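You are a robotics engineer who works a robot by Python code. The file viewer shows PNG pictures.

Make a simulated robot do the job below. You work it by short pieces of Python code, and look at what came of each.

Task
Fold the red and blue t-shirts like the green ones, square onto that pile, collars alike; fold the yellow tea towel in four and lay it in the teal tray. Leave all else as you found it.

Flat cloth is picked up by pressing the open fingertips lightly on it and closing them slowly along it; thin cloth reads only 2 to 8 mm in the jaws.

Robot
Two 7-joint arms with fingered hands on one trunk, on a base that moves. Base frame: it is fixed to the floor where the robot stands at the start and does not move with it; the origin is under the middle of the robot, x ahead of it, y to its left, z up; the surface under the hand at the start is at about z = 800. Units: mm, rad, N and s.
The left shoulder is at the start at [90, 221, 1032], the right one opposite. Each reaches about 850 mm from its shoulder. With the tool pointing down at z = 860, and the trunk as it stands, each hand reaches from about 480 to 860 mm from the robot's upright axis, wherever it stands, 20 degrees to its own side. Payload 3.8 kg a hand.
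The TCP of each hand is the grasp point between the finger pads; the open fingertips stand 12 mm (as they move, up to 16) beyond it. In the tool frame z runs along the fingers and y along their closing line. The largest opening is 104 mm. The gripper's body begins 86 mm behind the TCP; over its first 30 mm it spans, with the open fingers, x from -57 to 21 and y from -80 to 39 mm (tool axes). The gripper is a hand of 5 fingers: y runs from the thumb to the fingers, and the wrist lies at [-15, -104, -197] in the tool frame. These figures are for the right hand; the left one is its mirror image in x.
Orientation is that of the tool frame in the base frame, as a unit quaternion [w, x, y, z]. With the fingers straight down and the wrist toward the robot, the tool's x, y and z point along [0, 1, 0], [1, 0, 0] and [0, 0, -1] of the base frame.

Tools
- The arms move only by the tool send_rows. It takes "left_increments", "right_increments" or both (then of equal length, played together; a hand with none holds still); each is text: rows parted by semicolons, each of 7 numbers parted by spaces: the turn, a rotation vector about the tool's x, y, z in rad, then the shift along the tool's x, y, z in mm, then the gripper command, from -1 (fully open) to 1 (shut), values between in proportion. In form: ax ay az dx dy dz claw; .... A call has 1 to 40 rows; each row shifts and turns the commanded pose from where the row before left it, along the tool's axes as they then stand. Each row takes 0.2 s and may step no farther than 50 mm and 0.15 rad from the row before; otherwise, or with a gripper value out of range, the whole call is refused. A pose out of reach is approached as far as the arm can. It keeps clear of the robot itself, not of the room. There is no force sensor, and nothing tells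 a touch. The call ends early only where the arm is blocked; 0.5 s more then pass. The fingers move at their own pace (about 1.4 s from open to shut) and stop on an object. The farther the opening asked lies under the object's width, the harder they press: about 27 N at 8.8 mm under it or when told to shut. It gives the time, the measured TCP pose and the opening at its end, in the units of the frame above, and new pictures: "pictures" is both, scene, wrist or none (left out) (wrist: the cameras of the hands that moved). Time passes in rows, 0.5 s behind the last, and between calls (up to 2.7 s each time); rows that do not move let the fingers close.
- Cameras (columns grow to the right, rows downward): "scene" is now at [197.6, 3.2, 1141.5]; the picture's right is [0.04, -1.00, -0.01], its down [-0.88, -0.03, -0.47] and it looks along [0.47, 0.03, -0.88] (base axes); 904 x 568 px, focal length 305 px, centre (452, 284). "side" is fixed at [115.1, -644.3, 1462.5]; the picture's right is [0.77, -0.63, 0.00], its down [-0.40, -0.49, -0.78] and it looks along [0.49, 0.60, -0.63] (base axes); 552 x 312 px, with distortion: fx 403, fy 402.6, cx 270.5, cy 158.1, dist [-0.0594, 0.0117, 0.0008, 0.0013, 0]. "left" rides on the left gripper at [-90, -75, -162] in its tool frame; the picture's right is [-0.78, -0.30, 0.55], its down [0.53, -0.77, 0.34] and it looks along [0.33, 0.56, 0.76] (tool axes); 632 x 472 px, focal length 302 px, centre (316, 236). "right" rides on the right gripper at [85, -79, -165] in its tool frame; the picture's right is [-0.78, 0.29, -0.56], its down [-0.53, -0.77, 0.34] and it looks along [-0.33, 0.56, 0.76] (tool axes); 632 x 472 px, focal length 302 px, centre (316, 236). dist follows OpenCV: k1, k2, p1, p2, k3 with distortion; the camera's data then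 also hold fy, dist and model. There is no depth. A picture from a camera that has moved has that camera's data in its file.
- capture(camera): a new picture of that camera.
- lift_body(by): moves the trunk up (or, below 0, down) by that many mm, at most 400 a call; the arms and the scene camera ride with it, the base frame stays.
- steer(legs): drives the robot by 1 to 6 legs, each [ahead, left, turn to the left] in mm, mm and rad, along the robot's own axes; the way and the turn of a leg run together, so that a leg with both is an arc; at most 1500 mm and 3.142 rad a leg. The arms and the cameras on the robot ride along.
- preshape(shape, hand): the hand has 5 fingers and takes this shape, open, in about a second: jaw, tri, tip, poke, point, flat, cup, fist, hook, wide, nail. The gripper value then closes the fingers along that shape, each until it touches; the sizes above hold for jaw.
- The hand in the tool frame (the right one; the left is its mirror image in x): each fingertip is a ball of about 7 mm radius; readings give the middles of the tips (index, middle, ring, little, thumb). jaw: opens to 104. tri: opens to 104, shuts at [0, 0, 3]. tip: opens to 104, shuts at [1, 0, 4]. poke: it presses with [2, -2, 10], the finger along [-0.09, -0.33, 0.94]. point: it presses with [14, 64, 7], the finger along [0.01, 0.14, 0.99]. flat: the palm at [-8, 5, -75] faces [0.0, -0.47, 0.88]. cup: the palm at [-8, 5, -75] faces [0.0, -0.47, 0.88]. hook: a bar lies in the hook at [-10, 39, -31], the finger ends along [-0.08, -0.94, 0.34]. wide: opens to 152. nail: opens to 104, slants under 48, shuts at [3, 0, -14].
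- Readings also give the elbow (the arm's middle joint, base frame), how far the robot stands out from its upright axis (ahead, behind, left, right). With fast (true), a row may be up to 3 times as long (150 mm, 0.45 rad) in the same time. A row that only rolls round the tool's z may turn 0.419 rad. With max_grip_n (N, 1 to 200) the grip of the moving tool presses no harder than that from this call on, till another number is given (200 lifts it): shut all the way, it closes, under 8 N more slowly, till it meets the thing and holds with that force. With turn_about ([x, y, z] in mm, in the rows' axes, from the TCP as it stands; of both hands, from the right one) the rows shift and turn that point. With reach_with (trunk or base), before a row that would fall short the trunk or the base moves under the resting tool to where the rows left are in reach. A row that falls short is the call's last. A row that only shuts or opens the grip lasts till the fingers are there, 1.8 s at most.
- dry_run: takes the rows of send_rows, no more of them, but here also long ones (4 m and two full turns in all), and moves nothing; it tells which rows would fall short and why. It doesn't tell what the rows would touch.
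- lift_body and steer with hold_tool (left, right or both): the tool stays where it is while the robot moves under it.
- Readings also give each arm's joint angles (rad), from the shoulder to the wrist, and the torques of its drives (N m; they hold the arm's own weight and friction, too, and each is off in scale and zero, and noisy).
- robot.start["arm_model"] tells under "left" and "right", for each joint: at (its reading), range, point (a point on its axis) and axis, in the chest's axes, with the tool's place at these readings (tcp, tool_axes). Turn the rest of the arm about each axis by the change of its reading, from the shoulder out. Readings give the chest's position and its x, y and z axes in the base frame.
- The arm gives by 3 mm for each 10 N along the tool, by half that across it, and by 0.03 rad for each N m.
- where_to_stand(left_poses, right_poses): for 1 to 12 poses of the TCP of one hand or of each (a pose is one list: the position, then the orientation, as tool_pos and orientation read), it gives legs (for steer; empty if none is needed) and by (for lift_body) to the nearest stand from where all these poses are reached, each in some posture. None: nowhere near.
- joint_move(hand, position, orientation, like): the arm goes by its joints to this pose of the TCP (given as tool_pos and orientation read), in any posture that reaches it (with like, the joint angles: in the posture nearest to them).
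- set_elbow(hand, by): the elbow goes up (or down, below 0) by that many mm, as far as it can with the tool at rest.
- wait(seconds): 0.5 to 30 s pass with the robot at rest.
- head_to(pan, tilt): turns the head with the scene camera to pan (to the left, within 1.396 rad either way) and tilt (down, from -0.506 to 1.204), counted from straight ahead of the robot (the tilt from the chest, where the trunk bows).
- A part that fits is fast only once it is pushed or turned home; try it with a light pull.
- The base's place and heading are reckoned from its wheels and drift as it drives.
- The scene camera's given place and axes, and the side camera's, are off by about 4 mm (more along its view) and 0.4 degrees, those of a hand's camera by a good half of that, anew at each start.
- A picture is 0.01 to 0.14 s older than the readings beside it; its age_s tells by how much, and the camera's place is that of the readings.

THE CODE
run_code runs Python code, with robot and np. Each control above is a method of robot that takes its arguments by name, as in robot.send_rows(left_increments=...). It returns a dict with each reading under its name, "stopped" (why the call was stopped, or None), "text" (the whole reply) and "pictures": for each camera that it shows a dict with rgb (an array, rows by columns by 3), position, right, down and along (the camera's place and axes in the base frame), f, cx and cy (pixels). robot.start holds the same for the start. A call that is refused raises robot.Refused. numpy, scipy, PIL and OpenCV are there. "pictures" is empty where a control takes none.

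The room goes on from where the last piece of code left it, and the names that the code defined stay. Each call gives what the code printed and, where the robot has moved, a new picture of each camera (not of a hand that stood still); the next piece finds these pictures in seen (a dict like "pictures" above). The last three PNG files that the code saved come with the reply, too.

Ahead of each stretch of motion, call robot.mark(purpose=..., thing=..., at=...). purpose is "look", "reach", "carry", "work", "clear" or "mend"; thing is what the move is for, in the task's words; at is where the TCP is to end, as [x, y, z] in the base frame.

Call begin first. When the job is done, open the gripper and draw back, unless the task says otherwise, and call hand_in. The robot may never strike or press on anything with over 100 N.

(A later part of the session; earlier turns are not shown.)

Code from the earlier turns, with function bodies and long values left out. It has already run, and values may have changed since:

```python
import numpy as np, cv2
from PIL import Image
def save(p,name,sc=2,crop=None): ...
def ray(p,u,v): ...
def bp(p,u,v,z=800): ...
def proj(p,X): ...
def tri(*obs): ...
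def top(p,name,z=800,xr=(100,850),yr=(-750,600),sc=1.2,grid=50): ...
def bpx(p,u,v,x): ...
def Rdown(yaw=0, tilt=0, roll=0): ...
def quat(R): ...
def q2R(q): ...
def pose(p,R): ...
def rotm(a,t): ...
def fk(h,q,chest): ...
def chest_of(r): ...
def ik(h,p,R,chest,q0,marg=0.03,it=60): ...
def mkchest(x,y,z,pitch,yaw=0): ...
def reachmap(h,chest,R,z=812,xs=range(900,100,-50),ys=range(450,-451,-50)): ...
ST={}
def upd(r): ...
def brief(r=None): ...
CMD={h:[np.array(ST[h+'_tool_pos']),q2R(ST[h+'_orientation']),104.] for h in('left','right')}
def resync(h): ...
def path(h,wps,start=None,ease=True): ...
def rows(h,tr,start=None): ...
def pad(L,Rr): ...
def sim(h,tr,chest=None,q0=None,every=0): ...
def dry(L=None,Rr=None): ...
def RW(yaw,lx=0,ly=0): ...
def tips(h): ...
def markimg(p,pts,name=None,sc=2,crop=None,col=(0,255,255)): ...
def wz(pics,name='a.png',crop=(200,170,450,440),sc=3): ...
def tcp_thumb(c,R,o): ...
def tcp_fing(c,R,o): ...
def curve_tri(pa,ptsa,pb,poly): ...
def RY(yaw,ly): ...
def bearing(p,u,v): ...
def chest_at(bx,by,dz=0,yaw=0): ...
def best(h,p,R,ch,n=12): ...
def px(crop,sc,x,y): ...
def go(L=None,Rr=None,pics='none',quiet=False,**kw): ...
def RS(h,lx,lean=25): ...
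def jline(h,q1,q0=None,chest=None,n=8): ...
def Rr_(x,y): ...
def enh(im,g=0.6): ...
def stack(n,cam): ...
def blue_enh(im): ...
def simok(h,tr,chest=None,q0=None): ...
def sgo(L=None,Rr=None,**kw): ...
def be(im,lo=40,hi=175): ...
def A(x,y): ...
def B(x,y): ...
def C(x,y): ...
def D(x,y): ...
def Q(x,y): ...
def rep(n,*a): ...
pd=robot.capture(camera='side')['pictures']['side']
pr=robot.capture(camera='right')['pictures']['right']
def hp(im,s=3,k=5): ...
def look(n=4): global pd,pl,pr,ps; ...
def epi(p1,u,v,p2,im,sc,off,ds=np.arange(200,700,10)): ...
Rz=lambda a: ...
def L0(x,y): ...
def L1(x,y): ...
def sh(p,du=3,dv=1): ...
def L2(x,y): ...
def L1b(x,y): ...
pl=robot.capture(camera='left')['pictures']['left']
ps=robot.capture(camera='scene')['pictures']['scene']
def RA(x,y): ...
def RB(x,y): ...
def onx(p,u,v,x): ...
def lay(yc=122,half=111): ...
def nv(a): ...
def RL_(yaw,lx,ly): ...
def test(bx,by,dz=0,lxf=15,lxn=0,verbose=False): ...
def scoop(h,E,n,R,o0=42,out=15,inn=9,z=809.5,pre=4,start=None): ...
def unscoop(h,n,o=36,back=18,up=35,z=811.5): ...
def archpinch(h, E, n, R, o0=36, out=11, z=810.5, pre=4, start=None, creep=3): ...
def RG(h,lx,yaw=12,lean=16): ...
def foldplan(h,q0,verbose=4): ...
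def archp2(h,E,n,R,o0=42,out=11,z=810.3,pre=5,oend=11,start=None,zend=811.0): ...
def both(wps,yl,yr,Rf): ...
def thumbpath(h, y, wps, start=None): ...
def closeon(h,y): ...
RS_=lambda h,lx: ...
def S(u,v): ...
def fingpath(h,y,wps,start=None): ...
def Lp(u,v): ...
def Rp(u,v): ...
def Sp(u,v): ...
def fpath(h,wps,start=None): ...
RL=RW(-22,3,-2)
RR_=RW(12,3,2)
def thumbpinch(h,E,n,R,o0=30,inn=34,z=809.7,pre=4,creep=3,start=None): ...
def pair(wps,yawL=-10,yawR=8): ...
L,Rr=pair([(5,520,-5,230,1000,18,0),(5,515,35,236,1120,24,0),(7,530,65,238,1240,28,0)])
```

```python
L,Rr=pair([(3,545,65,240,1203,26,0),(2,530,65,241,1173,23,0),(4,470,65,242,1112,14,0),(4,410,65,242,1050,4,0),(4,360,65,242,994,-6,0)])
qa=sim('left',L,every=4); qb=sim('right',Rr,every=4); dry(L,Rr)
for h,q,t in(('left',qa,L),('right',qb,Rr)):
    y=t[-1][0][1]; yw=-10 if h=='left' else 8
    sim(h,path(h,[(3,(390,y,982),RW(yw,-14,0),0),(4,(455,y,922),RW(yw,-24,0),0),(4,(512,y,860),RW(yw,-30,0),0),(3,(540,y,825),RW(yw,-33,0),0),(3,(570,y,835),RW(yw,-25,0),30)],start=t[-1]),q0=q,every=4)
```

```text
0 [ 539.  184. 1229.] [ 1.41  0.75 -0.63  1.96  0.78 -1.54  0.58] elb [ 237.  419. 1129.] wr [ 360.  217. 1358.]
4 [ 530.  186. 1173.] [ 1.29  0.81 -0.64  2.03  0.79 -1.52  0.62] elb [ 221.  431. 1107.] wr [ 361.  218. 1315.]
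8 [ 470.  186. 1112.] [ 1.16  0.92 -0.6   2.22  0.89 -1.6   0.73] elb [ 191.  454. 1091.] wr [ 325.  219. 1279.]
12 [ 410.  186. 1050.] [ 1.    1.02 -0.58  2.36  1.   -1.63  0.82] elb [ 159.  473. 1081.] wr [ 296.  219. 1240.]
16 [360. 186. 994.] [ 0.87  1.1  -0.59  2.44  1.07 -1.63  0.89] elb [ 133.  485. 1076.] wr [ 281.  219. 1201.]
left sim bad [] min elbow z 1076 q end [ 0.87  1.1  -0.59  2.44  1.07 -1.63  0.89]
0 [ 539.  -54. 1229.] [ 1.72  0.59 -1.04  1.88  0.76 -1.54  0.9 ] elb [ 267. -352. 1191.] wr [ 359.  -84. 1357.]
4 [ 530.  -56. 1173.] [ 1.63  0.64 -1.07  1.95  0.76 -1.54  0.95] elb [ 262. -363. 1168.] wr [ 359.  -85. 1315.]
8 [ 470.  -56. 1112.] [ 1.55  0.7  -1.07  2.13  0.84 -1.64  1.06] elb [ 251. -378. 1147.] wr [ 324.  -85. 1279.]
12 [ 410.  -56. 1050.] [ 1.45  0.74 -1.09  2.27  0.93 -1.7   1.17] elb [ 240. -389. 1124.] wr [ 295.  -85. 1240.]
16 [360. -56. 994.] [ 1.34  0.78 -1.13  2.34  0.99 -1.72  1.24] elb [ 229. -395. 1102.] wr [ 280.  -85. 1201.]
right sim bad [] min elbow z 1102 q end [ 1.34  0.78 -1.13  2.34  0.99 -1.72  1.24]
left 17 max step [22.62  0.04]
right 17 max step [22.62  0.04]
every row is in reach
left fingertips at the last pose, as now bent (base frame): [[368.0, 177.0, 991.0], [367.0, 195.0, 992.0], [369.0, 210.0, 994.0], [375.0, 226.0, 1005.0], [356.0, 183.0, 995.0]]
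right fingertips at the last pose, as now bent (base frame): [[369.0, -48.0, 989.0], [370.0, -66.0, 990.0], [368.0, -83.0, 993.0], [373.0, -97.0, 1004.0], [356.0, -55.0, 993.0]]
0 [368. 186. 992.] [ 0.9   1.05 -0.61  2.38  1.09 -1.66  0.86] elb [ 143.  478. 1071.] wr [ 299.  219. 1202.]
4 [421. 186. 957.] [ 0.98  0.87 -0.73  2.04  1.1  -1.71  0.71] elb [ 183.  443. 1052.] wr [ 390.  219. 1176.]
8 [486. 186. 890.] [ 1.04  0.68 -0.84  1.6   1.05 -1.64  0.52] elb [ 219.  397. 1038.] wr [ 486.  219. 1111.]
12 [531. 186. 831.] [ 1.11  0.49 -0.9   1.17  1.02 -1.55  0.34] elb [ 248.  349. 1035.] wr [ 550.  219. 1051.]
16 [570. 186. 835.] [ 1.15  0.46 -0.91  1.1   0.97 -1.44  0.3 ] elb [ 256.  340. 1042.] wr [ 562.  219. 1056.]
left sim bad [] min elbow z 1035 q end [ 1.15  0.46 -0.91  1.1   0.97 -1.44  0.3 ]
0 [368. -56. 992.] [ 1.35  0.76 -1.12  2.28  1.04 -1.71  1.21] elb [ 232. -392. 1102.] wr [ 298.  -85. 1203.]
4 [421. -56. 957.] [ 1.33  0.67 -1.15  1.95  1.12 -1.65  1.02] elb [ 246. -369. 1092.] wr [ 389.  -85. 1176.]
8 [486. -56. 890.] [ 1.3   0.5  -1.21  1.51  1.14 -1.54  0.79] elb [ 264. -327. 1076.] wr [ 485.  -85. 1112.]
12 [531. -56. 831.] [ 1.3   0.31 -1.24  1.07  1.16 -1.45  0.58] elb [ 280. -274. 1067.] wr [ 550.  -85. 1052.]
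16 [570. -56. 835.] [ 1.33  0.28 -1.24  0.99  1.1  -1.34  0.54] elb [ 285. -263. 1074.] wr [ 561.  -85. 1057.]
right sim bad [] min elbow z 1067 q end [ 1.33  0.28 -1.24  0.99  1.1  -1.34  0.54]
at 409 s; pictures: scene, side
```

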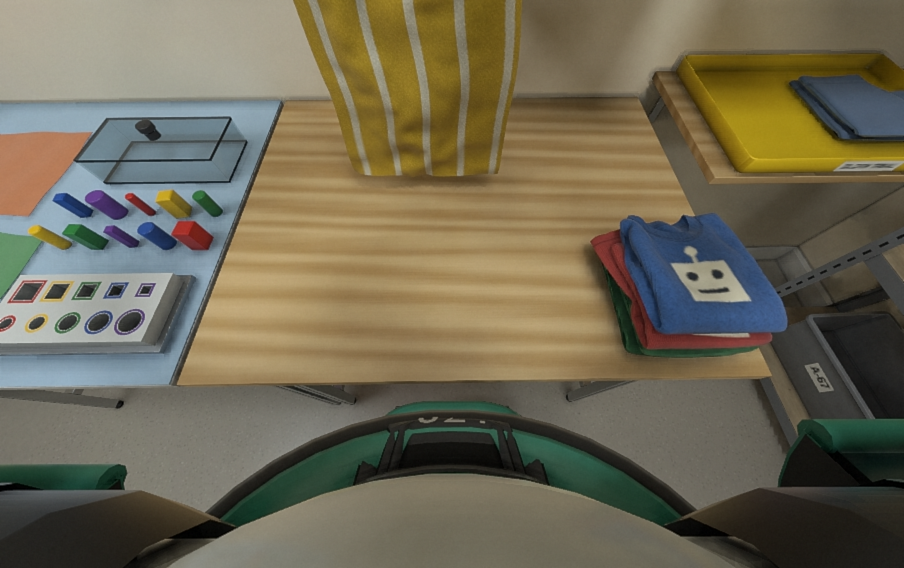

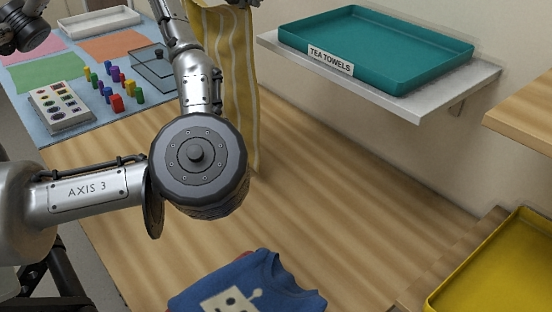

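```python
L,Rr=pair([(3,545,65,240,1208,26,0),(2,527,65,241,1178,23,0),(4,468,65,242,1114,14,0),(4,408,65,242,1050,4,0),(4,360,65,242,992,-6,0)])
robot.mark(purpose='work',thing='yellow tea towel',at=[360,-56,992])
r=sgo(L,Rr); print(ST['right_elbow'])
look()
a=top(sh(pl,3,1),None,z=803,xr=(330,620),yr=(-130,260),sc=2,grid=25); b=top(sh(pr,7,0),None,z=803,xr=(330,620),yr=(-130,260),sc=2,grid=25)
Image.fromarray(enh(np.vstack([a,b]),0.7)).save('a.png'); save(enh(pd['rgb'],0.7),'b.png',4,crop=(60,60,320,260))
```

```text
NOTE ["left joints allow a turn about the tool's z of: [3.84, -2.269]", "right joints allow a turn about the tool's z of: [2.269, -4.014]"]
left at [359.6, 184.3, 992.3] err [-0.4 -1.7  0.3] rot [-0.  0.  0.] open 7.0 tau [9.54, 5.33, 6.27, -0.83, -0.41, 0.53, 0.0]
right at [359.6, -56.6, 991.8] err [-0.4 -0.6 -0.2] rot [ 0.   -0.   -0.01] open 5.5 tau [10.31, 0.39, 6.08, 0.45, -0.6, 0.05, 0.14]
[227.2, -396.9, 1103.0]
at 414 s; pictures: scene, right, left, side, a.png, b.png
```

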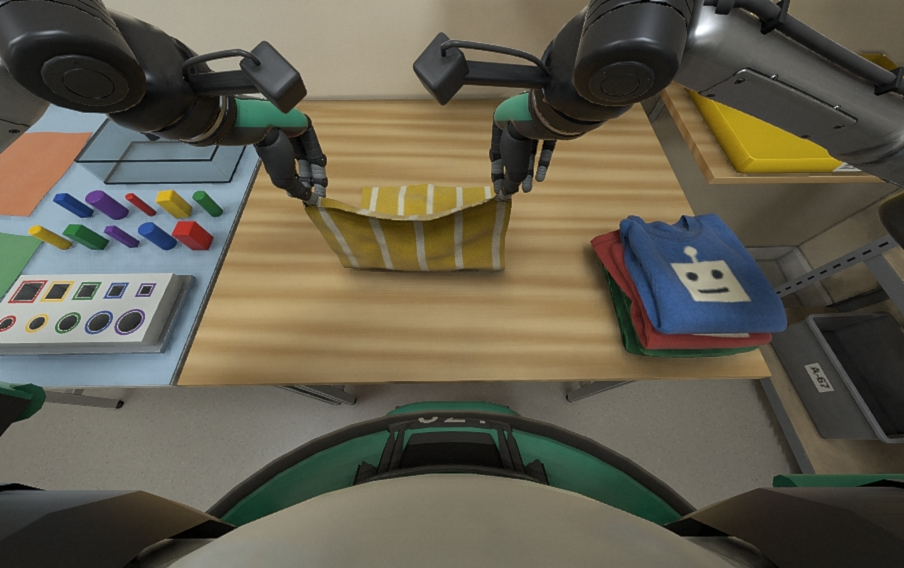

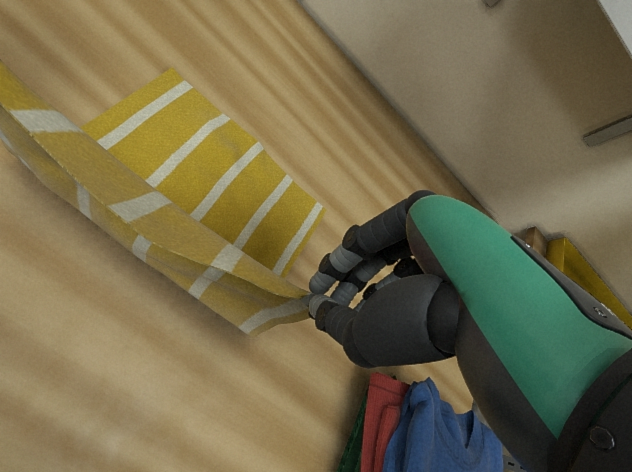

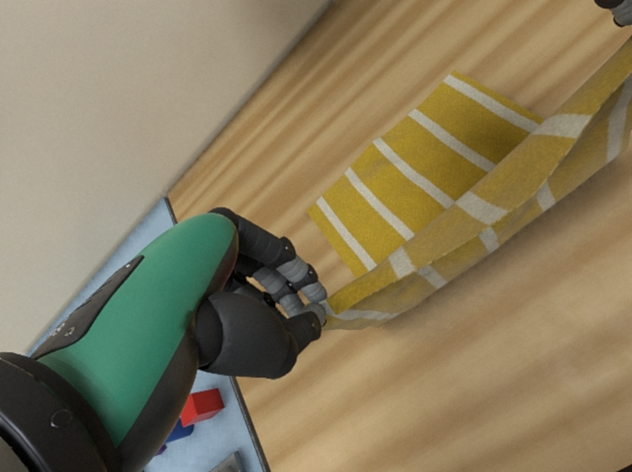

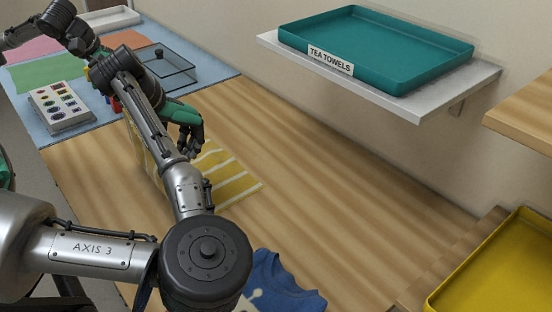

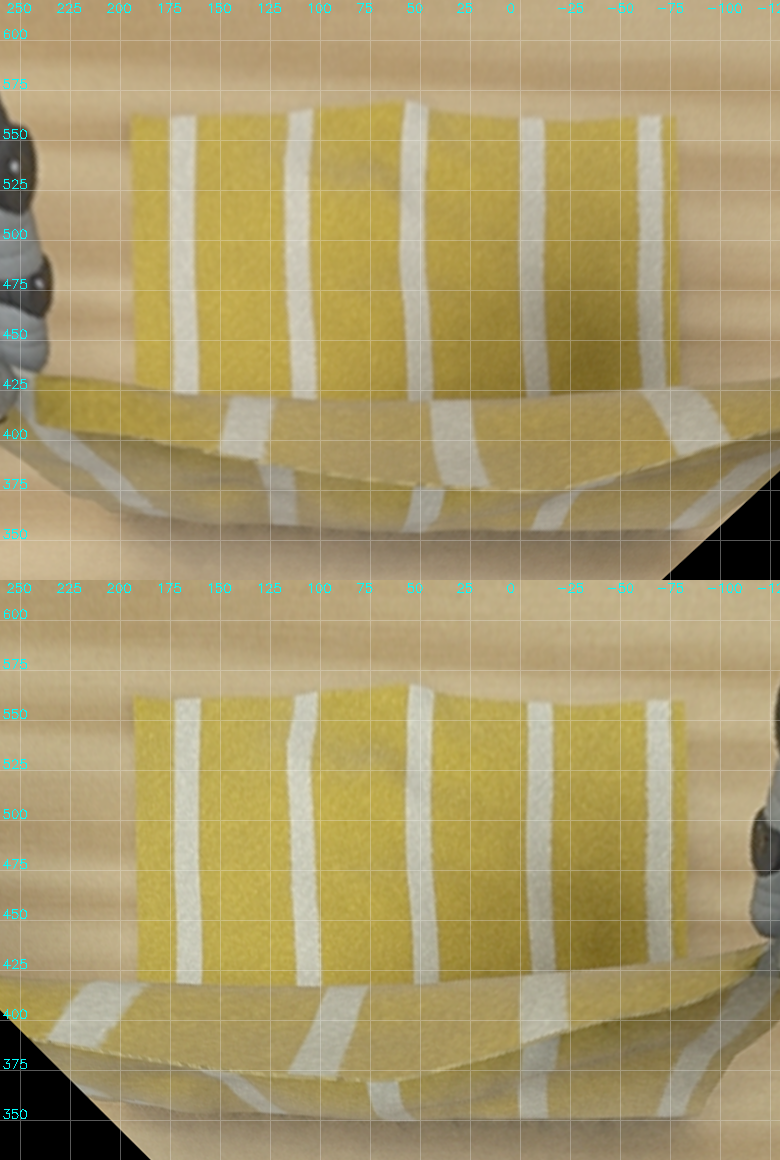

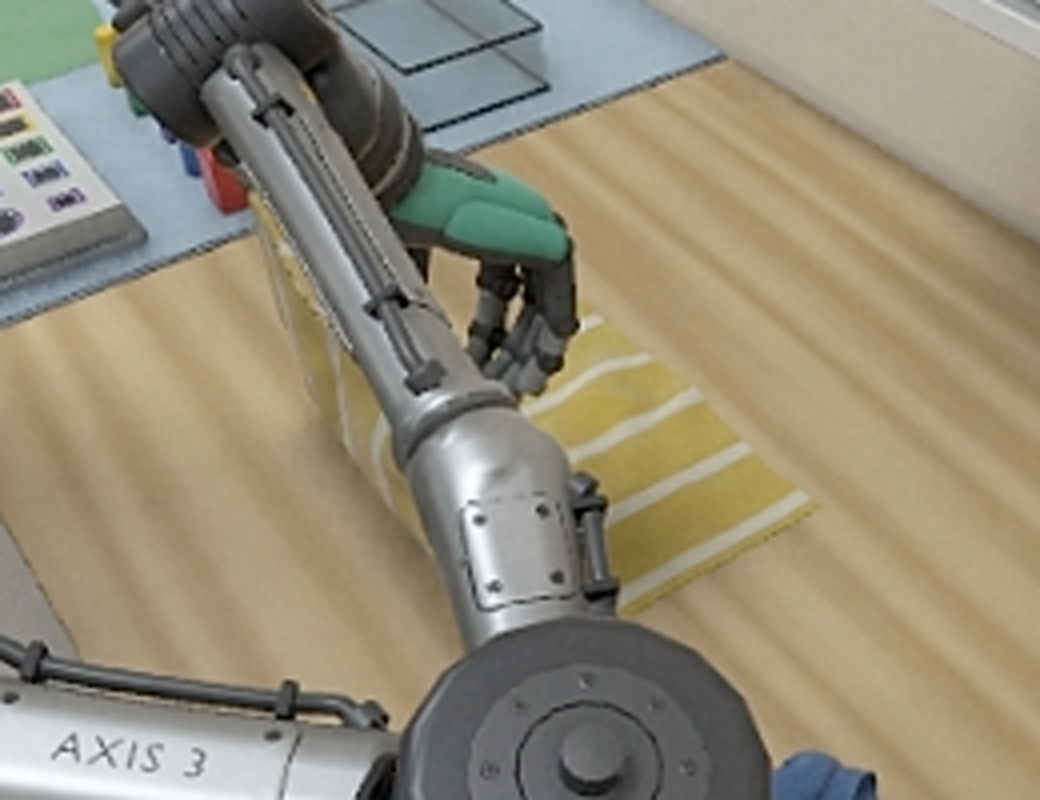

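```python
L,Rr=pair([(3,392,62,242,980,-14,0),(4,455,58,242,922,-24,0),(4,508,55,242,862,-30,0),(4,535,54,242,824,-34,0)])
robot.mark(purpose='work',thing='yellow tea towel',at=[535,-67,824])
r=sgo(L,Rr); print(ST['right_elbow'])
look()
a=top(sh(pl,3,1),None,z=805,xr=(330,620),yr=(-130,260),sc=2,grid=25); b=top(sh(pr,7,0),None,z=805,xr=(330,620),yr=(-130,260),sc=2,grid=25)
Image.fromarray(enh(np.vstack([a,b]),0.7)).save('a.png'); top(ps,'b.png',z=805,xr=(300,640),yr=(-150,260),sc=2.4,grid=25)
```

```text
NOTE ["left joints allow a turn about the tool's z of: [0.873, -1.222]", "right joints allow a turn about the tool's z of: [0.873, -0.873]"]
left at [533.7, 173.8, 824.3] err [-1.3 -1.2  0.3] rot [ 0. -0. -0.] open 7.0 tau [16.51, 3.19, 6.08, 3.12, 0.03, 0.39, 0.03]
right at [535.1, -68.1, 823.4] err [ 0.1 -1.1 -0.6] rot [ 0.   -0.01 -0.  ] open 5.2 tau [15.89, 0.16, 5.32, 2.28, -0.07, 0.09, 0.19]
[280.0, -270.0, 1066.2]
at 417 s; pictures: scene, right, left, side, a.png, b.png
```

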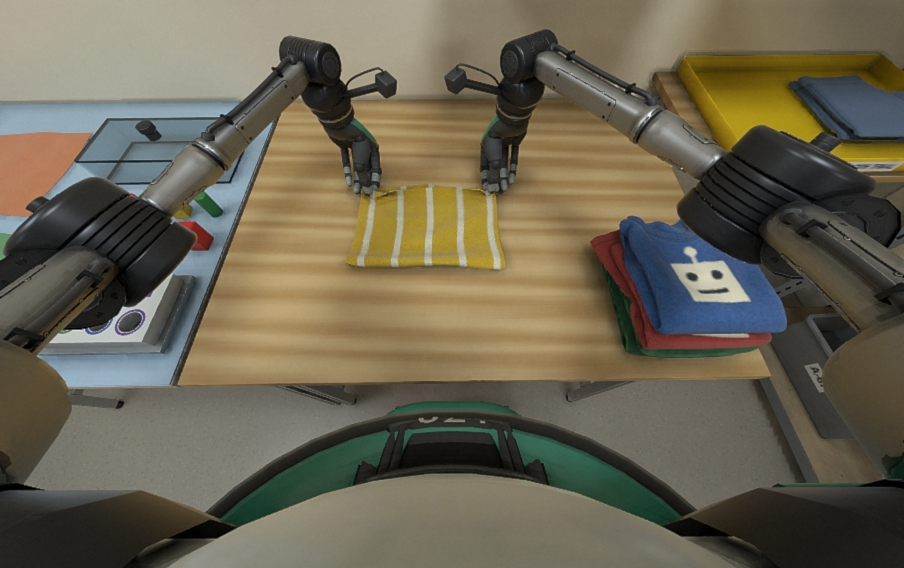

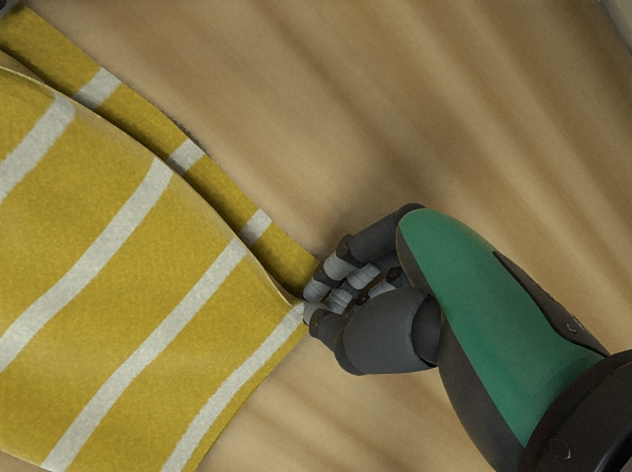

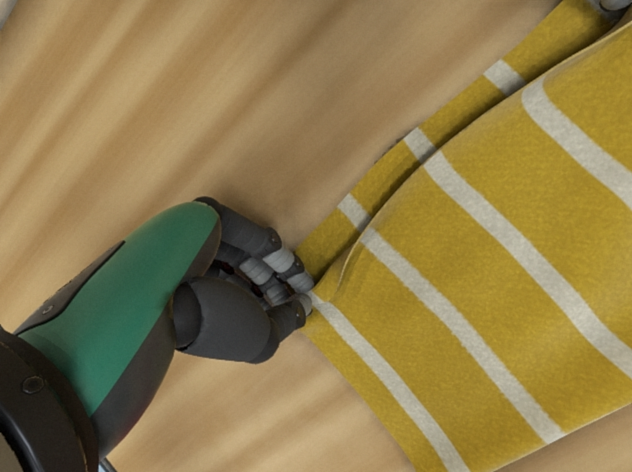

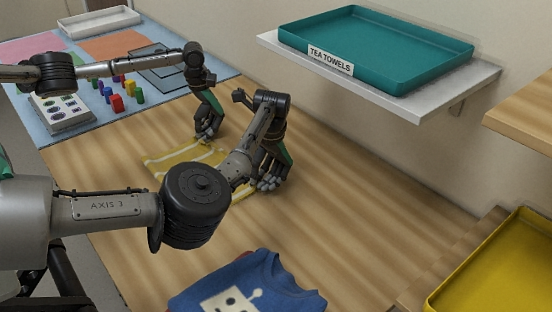

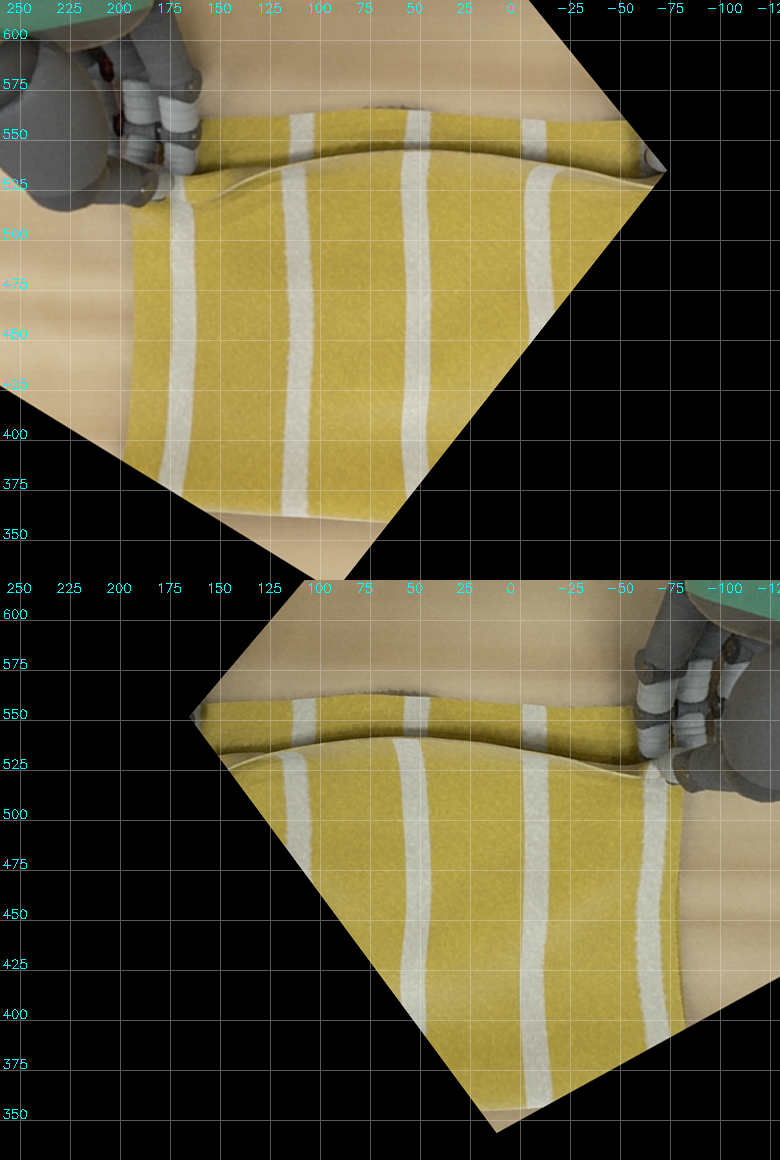

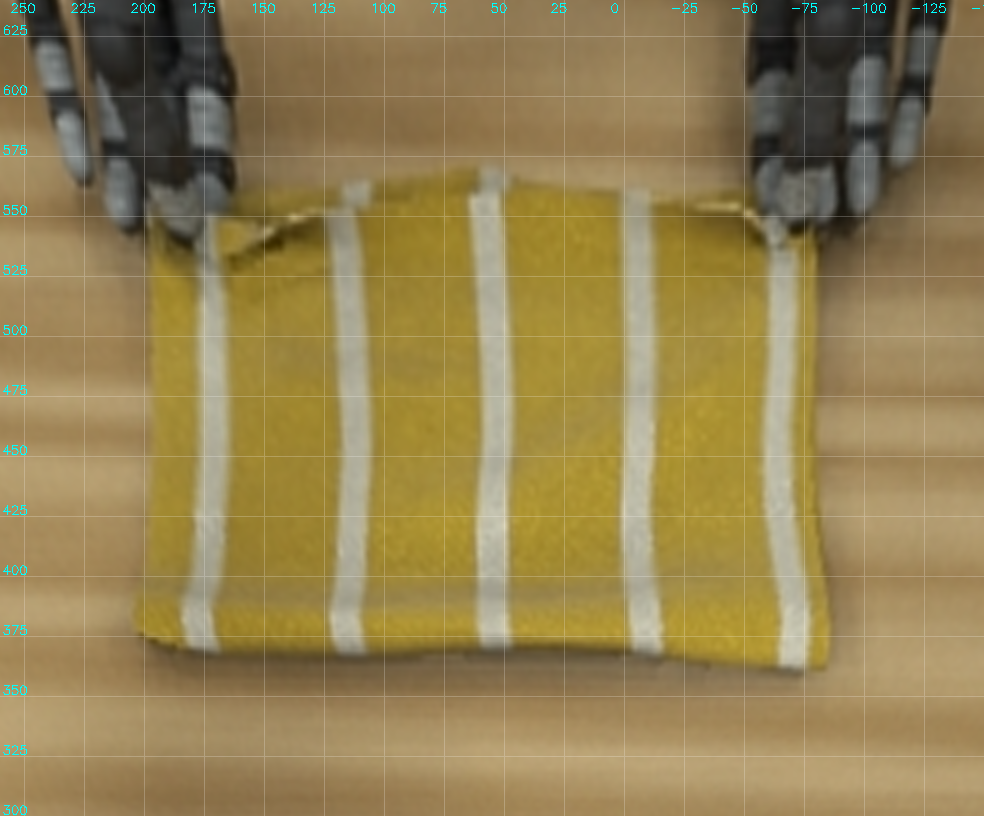

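```python
def rel(h,yw):
    p,R,o=CMD[h]; y=(p+R@np.array([0,7,4]))[1]
    s=1 if h=='left' else -1
    return fpath(h,[(2,(544,y,816),RW(yw,-34,0),0),(3,(552,y-s*1,816),RW(yw,-30,0),20),(3,(575,y-s*2,816),RW(yw,-16,0),22),(4,(604,y-s*3,816),RW(yw,-7,0),22),(4,(606,y-s*10,862),RW(yw-s*10,2,0),28)])
L=rel('left',-10); Rr=rel('right',8)
for t in L[4:13]: print((t[0]+t[1]@np.array([0,-(t[2]/2+7.5),2.7])).round())
dry(L,Rr)
robot.mark(purpose='clear',thing='yellow tea towel',at=[float(a) for a in Rr[-1][0]])
r=sgo(L,Rr)
look()
a=top(sh(pl,3,1),None,z=805,xr=(400,620),yr=(-130,260),sc=2.4,grid=25); b=top(sh(pr,7,0),None,z=805,xr=(400,620),yr=(-130,260),sc=2.4,grid=25)
Image.fromarray(enh(np.vstack([a,b]),0.7)).save('a.png'); top(ps,'b.png',z=805,xr=(300,640),yr=(-150,260),sc=2.4,grid=25)
```

```text
[523. 179. 834.]
[527. 179. 832.]
[534. 178. 830.]
[541. 178. 827.]
[549. 178. 826.]
[558. 178. 824.]
[565. 177. 823.]
[568. 177. 822.]
[568. 178. 824.]
left 16 max step [16.16  0.08]
right 16 max step [16.16  0.08]
every row is in reach
left fingertips at the last pose, as now bent (base frame): [[592.0, 160.0, 863.0], [595.0, 178.0, 864.0], [599.0, 194.0, 867.0], [606.0, 208.0, 879.0], [582.0, 170.0, 866.0]]
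right fingertips at the last pose, as now bent (base frame): [[594.0, -54.0, 862.0], [598.0, -71.0, 863.0], [599.0, -87.0, 866.0], [605.0, -101.0, 878.0], [582.0, -63.0, 864.0]]
NOTE ["left joints allow a turn about the tool's z of: [1.396, -2.269]", "right joints allow a turn about the tool's z of: [1.92, -1.396]"]
left at [585.2, 169.6, 865.6] err [-0.9 -1.4  0.3] rot [-0. -0.  0.] open 27.4 tau [15.09, 4.05, 8.11, 2.89, -0.14, 0.85, -0.01]
right at [586.1, -64.4, 864.7] err [ 0.2 -1.9 -0.6] rot [-0.  0. -0.] open 25.9 tau [14.99, 0.1, 6.97, 1.87, -0.32, 0.37, 0.16]
at 421 s; pictures: scene, right, left, side, a.png, b.png
```

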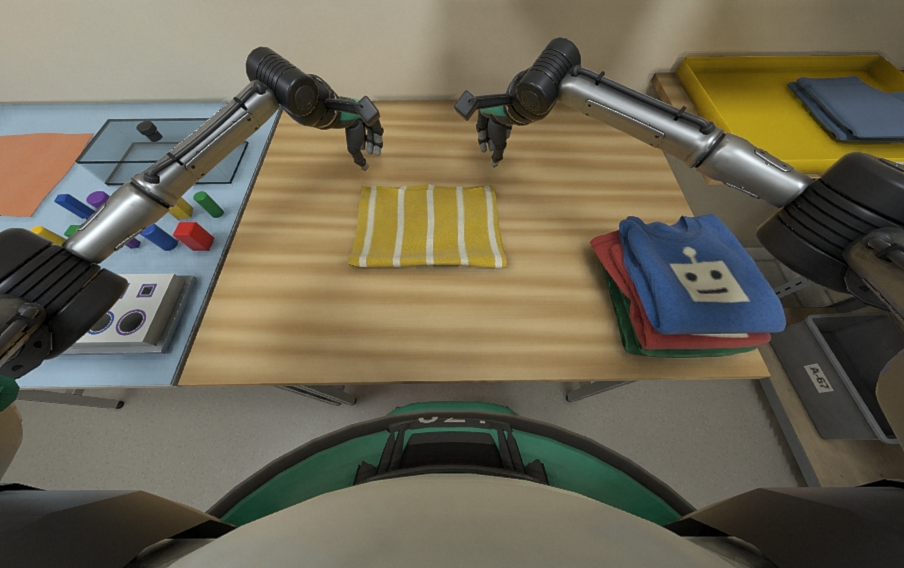

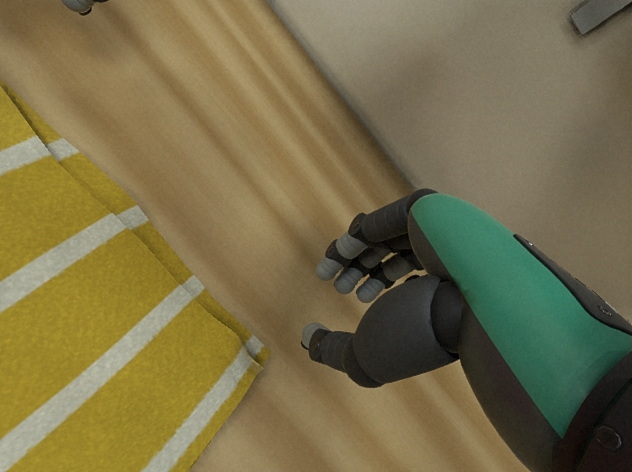

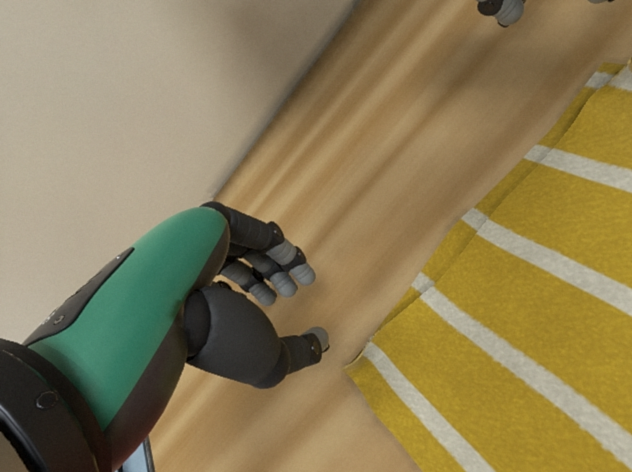

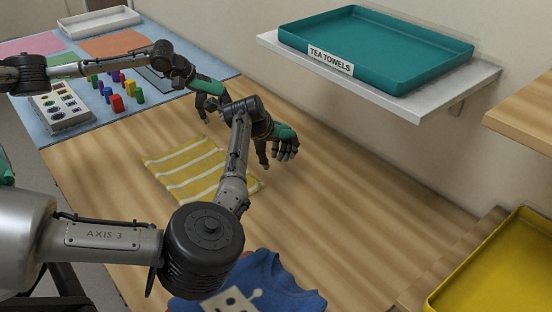

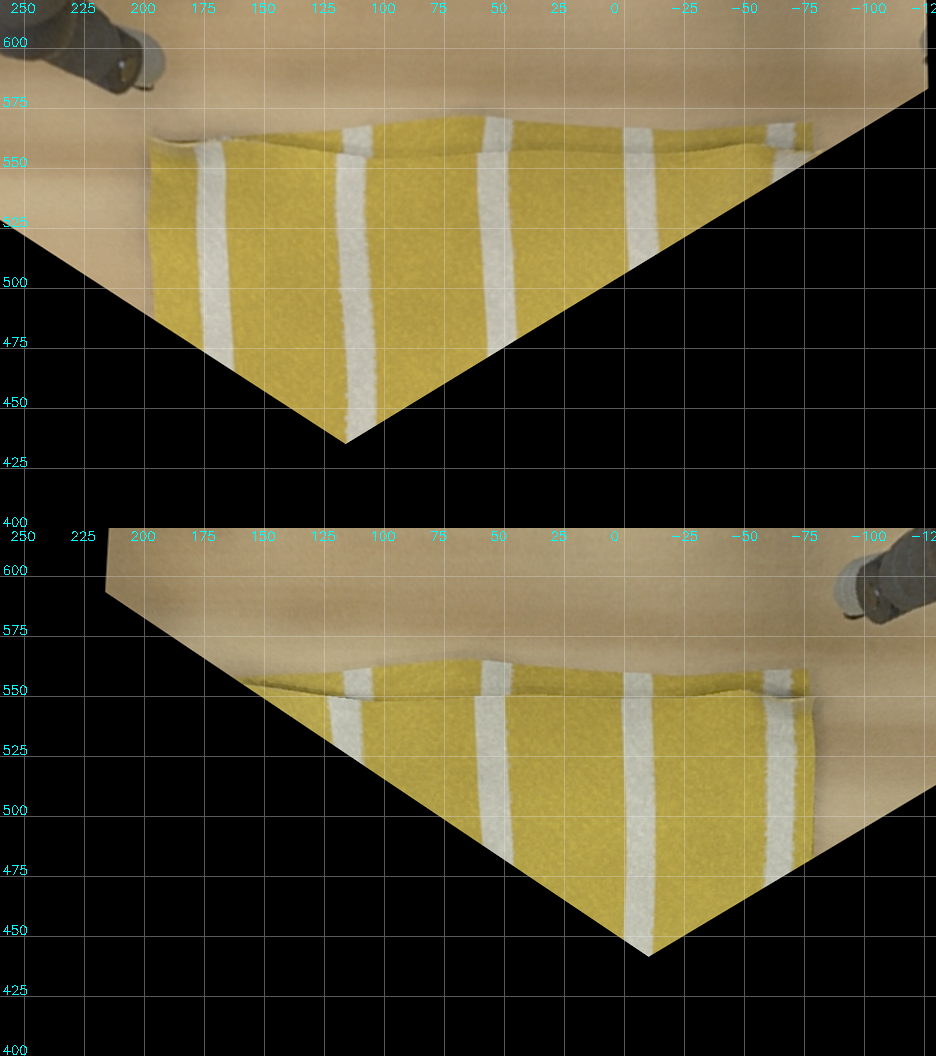

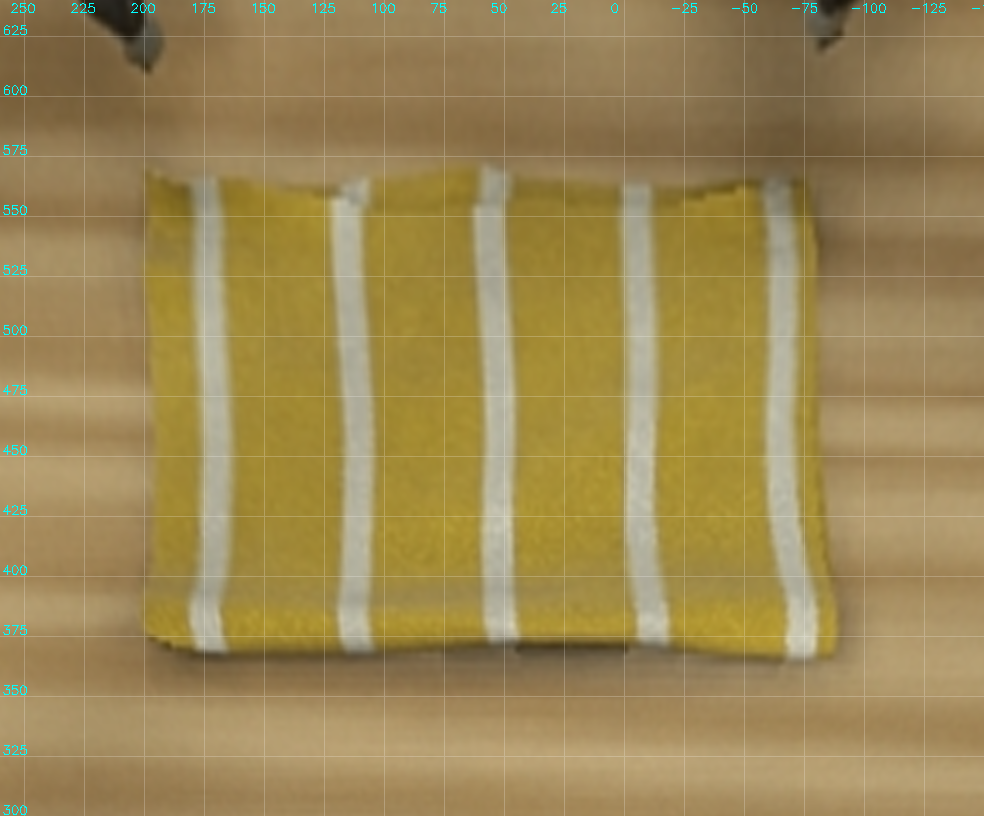

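```python
RL=RW(-90,5,0); RR_=RW(90,2,0)
L=path('left',[(5,(570,110,872),RW(-48,5,0),32),(8,(537,-62,852),RL,34)])
Rr=path('right',[(6,(470,-85,872),RW(55,2,0),30),(5,(399,-72,852),RR_,30)])
sim('left',L,every=4); sim('right',Rr,every=4); dry(L,Rr)
L2,R2=pad(L,Rr)
for a,b in list(zip(L2,R2))[::2]:
    cl=a[0]+a[1]@np.array([-90,-75,-162]); cr=b[0]+b[1]@np.array([85,-79,-165]); wr_=b[0]+b[1]@np.array([-20,-45,-125])
    print(cl.round(),cr.round(),round(np.linalg.norm(cl-cr)),round(np.linalg.norm(cl-wr_)))
```

```text
0 [583. 162. 868.] [ 0.98  0.67 -0.89  1.54  0.86 -1.06  0.22] elb [ 211.  396. 1026.] wr [ 487.  220. 1061.]
4 [570. 110. 872.] [ 1.03  0.61 -0.93  1.5   1.09 -1.02 -0.2 ] elb [ 223.  381. 1028.] wr [ 494.  198. 1063.]
8 [555.  36. 867.] [ 1.1   0.44 -0.99  1.35  1.26 -1.09 -0.57] elb [ 251.  334. 1030.] wr [ 514.  139. 1061.]
12 [537. -62. 852.] [ 1.19  0.14 -1.05  1.03  1.37 -1.17 -0.93] elb [ 277.  247. 1041.] wr [ 535.   43. 1050.]
left sim bad [] min elbow z 1026 q end [ 1.19  0.14 -1.05  1.03  1.37 -1.17 -0.93]
0 [564. -69. 868.] [ 1.23  0.64 -1.27  1.59  0.86 -1.    0.56] elb [ 239. -362. 1066.] wr [ 468. -126. 1062.]
4 [487. -84. 872.] [ 1.2   0.87 -1.28  1.83  1.18 -0.9   0.08] elb [ 200. -415. 1078.] wr [ 422. -173. 1067.]
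8 [425. -81. 864.] [ 1.18  0.94 -1.29  1.89  1.52 -0.93 -0.52] elb [ 185. -428. 1081.] wr [ 407. -186. 1060.]
right sim bad [] min elbow z 1066 q end [ 1.16  0.91 -1.3   1.88  1.64 -1.01 -0.78]
left 13 max step [27.35  0.1 ]
right 13 max step [22.85  0.12]
every row is in reach
left fingertips at the last pose, as now bent (base frame): [[531.0, -84.0, 847.0], [548.0, -84.0, 849.0], [563.0, -85.0, 854.0], [578.0, -86.0, 868.0], [537.0, -41.0, 849.0]]
right fingertips at the last pose, as now bent (base frame): [[393.0, -52.0, 848.0], [410.0, -52.0, 848.0], [427.0, -52.0, 853.0], [442.0, -49.0, 865.0], [399.0, -94.0, 849.0]]
[ 469.  112. 1025.] [ 452.  -24. 1029.] 138 228
[ 452.  111. 1025.] [ 404.  -58. 1032.] 175 238
[ 439.  106. 1023.] [ 365.  -88. 1033.] 207 240
[ 433.   93. 1022.] [ 336. -114. 1032.] 229 229
[ 430.   74. 1019.] [ 317. -137. 1025.] 239 205
[ 430.   47. 1013.] [ 308. -151. 1014.] 233 169
[ 433.   13. 1006.] [ 308. -151. 1014.] 206 134
at 421 s; pictures: scene, side
```

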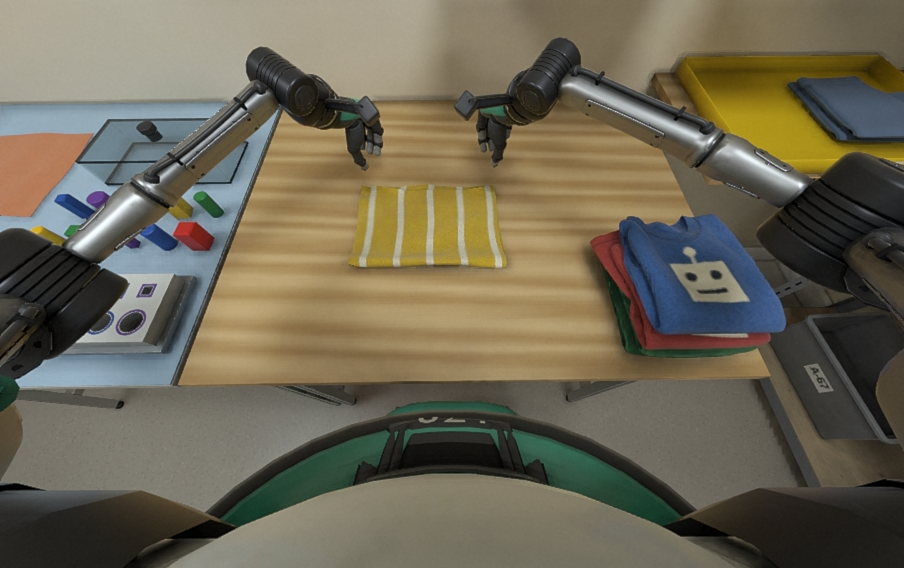

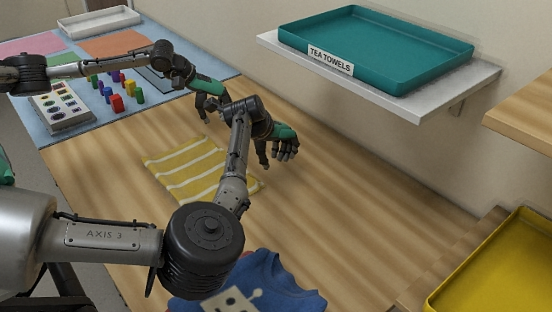

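```python
robot.mark(purpose='reach',thing='yellow tea towel',at=[399,-72,852])
r=sgo(L,Rr)
look()
a=top(sh(pl,3,1),None,z=803,xr=(340,600),yr=(-140,20),sc=3.5,grid=25); b=top(sh(pr,7,0),None,z=803,xr=(340,600),yr=(-140,20),sc=3.5,grid=25)
Image.fromarray(enh(np.hstack([a,b]),0.7)).save('a.png'); save(enh(pr['rgb'],0.6),'b.png',3.5,crop=(150,170,420,400))
```

```text
NOTE ["left joints allow a turn about the tool's z of: [0.524, -1.745]", "right joints allow a turn about the tool's z of: [3.142, -1.745]"]
left at [535.9, -63.1, 851.8] err [-1.1 -1.1 -0.2] rot [ 0.  0. -0.] open 32.9 tau [16.54, 0.2, 6.95, 3.61, 0.66, 0.68, 0.0]
right at [398.7, -72.5, 851.3] err [-0.3 -0.5 -0.7] rot [0. 0. 0.] open 28.5 tau [10.91, 2.1, 6.83, 1.98, 0.43, 0.43, 0.2]
at 424 s; pictures: scene, right, left, side, a.png, b.png
```

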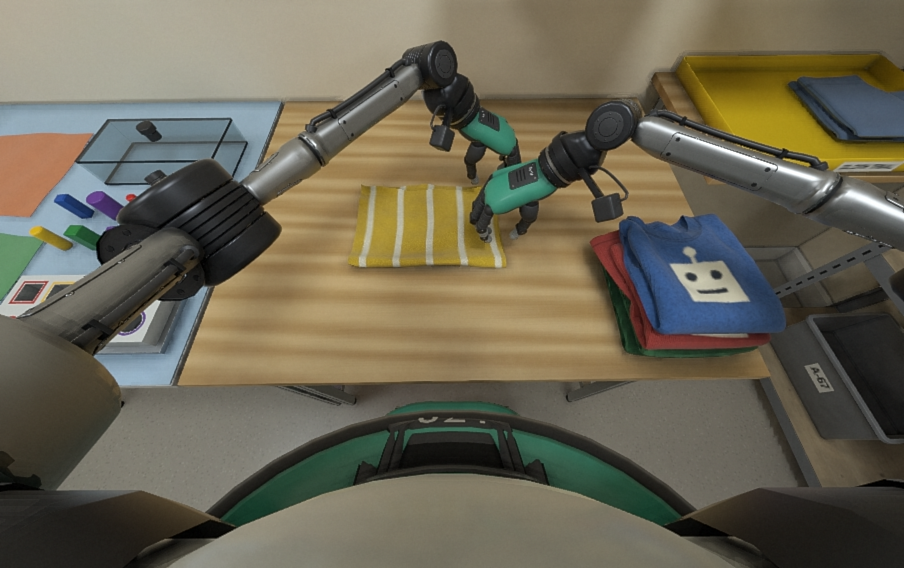

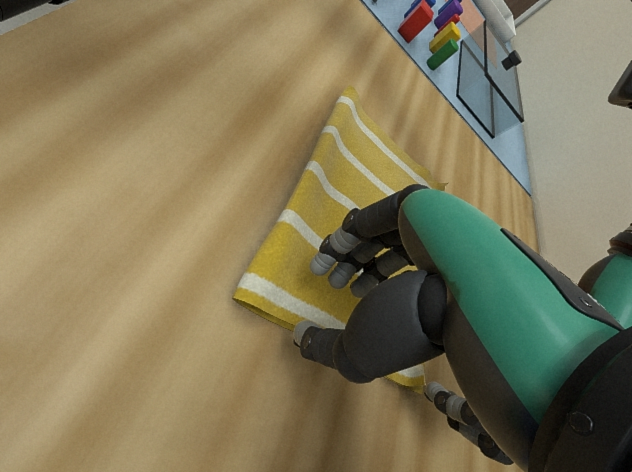

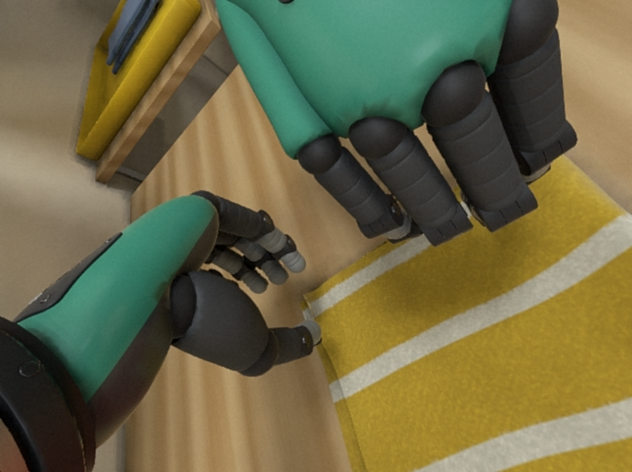

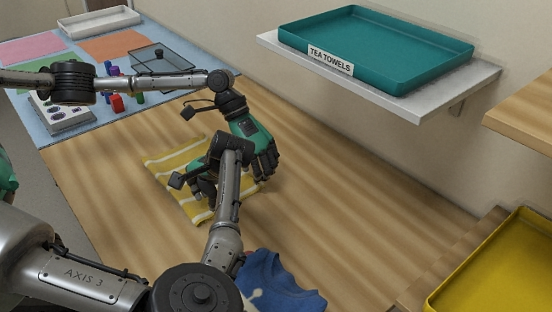

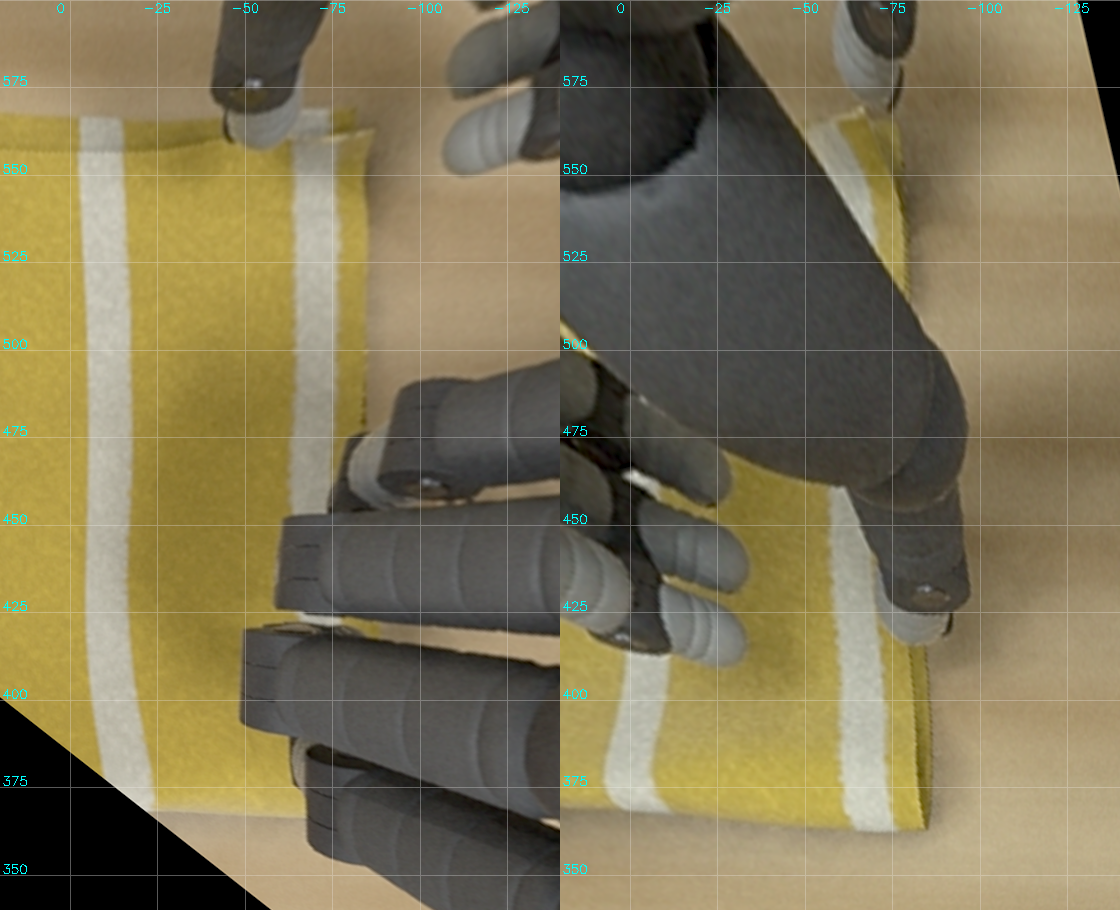

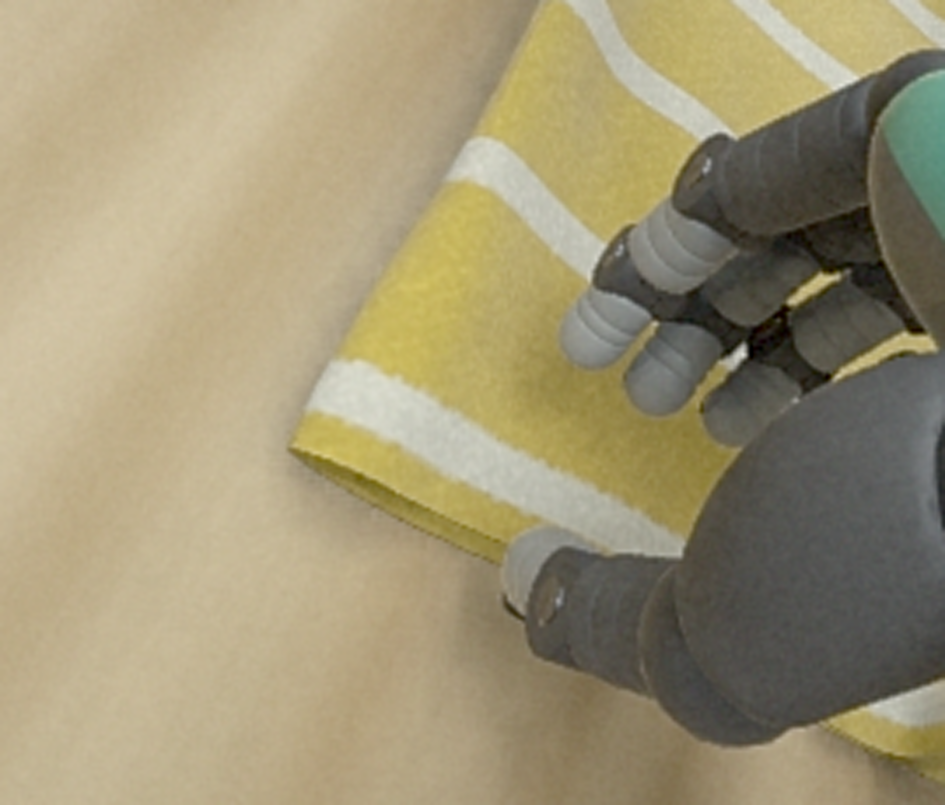

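```python
RL=RW(-90,4,0); RR_=RW(90,2,4)
L=archpinch('left',(537,-82),nv(-90),RL,o0=33,out=10,z=809.8,pre=4,creep=2)
Rr=thumbpinch('right',(399,-85),nv(90),RR_,o0=33,inn=37,z=811.3,pre=4,creep=2)
for t in (L[3],L[-1],Rr[3],Rr[-1]):
    o=t[2]; print(t[0].round(1),(t[0]+t[1]@np.array([0,-(o/2+7.5),2.7])).round(1),(t[0]+t[1]@np.array([0,(o/2+7),4])).round(1))
robot.mark(purpose='reach',thing='yellow tea towel',at=[float(a) for a in Rr[-1][0]])
r=sgo(L,Rr,max_grip_n=13)
look(); print(tips('left').round(1),tips('right').round(1))
save(enh(pl['rgb'],0.6),'a.png',4,crop=(230,200,430,380)); save(enh(pr['rgb'],0.6),'b.png',4,crop=(200,200,400,380))
```

```text
[536.7 -68.5 813.8] [536.9 -44.5 811.1] [537.  -92.  809.8]
[536.7 -54.  813.8] [536.9 -46.5 811.1] [537.  -61.  809.8]
[398.9 -71.7 813.6] [399.1 -95.5 809.3] [399.  -48.  811.3]
[398.9 -57.3 814.8] [399.  -64.6 811.6] [399.  -50.  811.3]
NOTE ["left joints allow a turn about the tool's z of: [0.349, -1.745]", "right joints allow a turn about the tool's z of: [3.142, -2.618]"]
left at [535.7, -56.3, 816.1] err [-1.  -2.3  2.3] rot [-0.  0. -0.] open 5.5 tau [15.07, 0.63, 4.22, 2.19, 0.01, 0.36, -0.09]
right at [398.9, -58.4, 814.3] err [ 0.  -1.1 -0.5] rot [ 0.  0. -0.] open 9.2 tau [10.67, 2.76, 6.39, 2.34, 0.52, 0.26, 0.17]
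[[529.9 -65.  813. ]
 [546.9 -63.3 815.2]
 [562.2 -62.4 816.9]
 [578.  -63.6 830.3]
 [534.4 -56.  817. ]] [[392.9 -48.4 811.9]
 [410.2 -51.6 813.1]
 [427.1 -51.3 815.8]
 [441.5 -51.  828.1]
 [397.5 -59.8 814. ]]
at 428 s; pictures: scene, right, left, side, a.png, b.png
```

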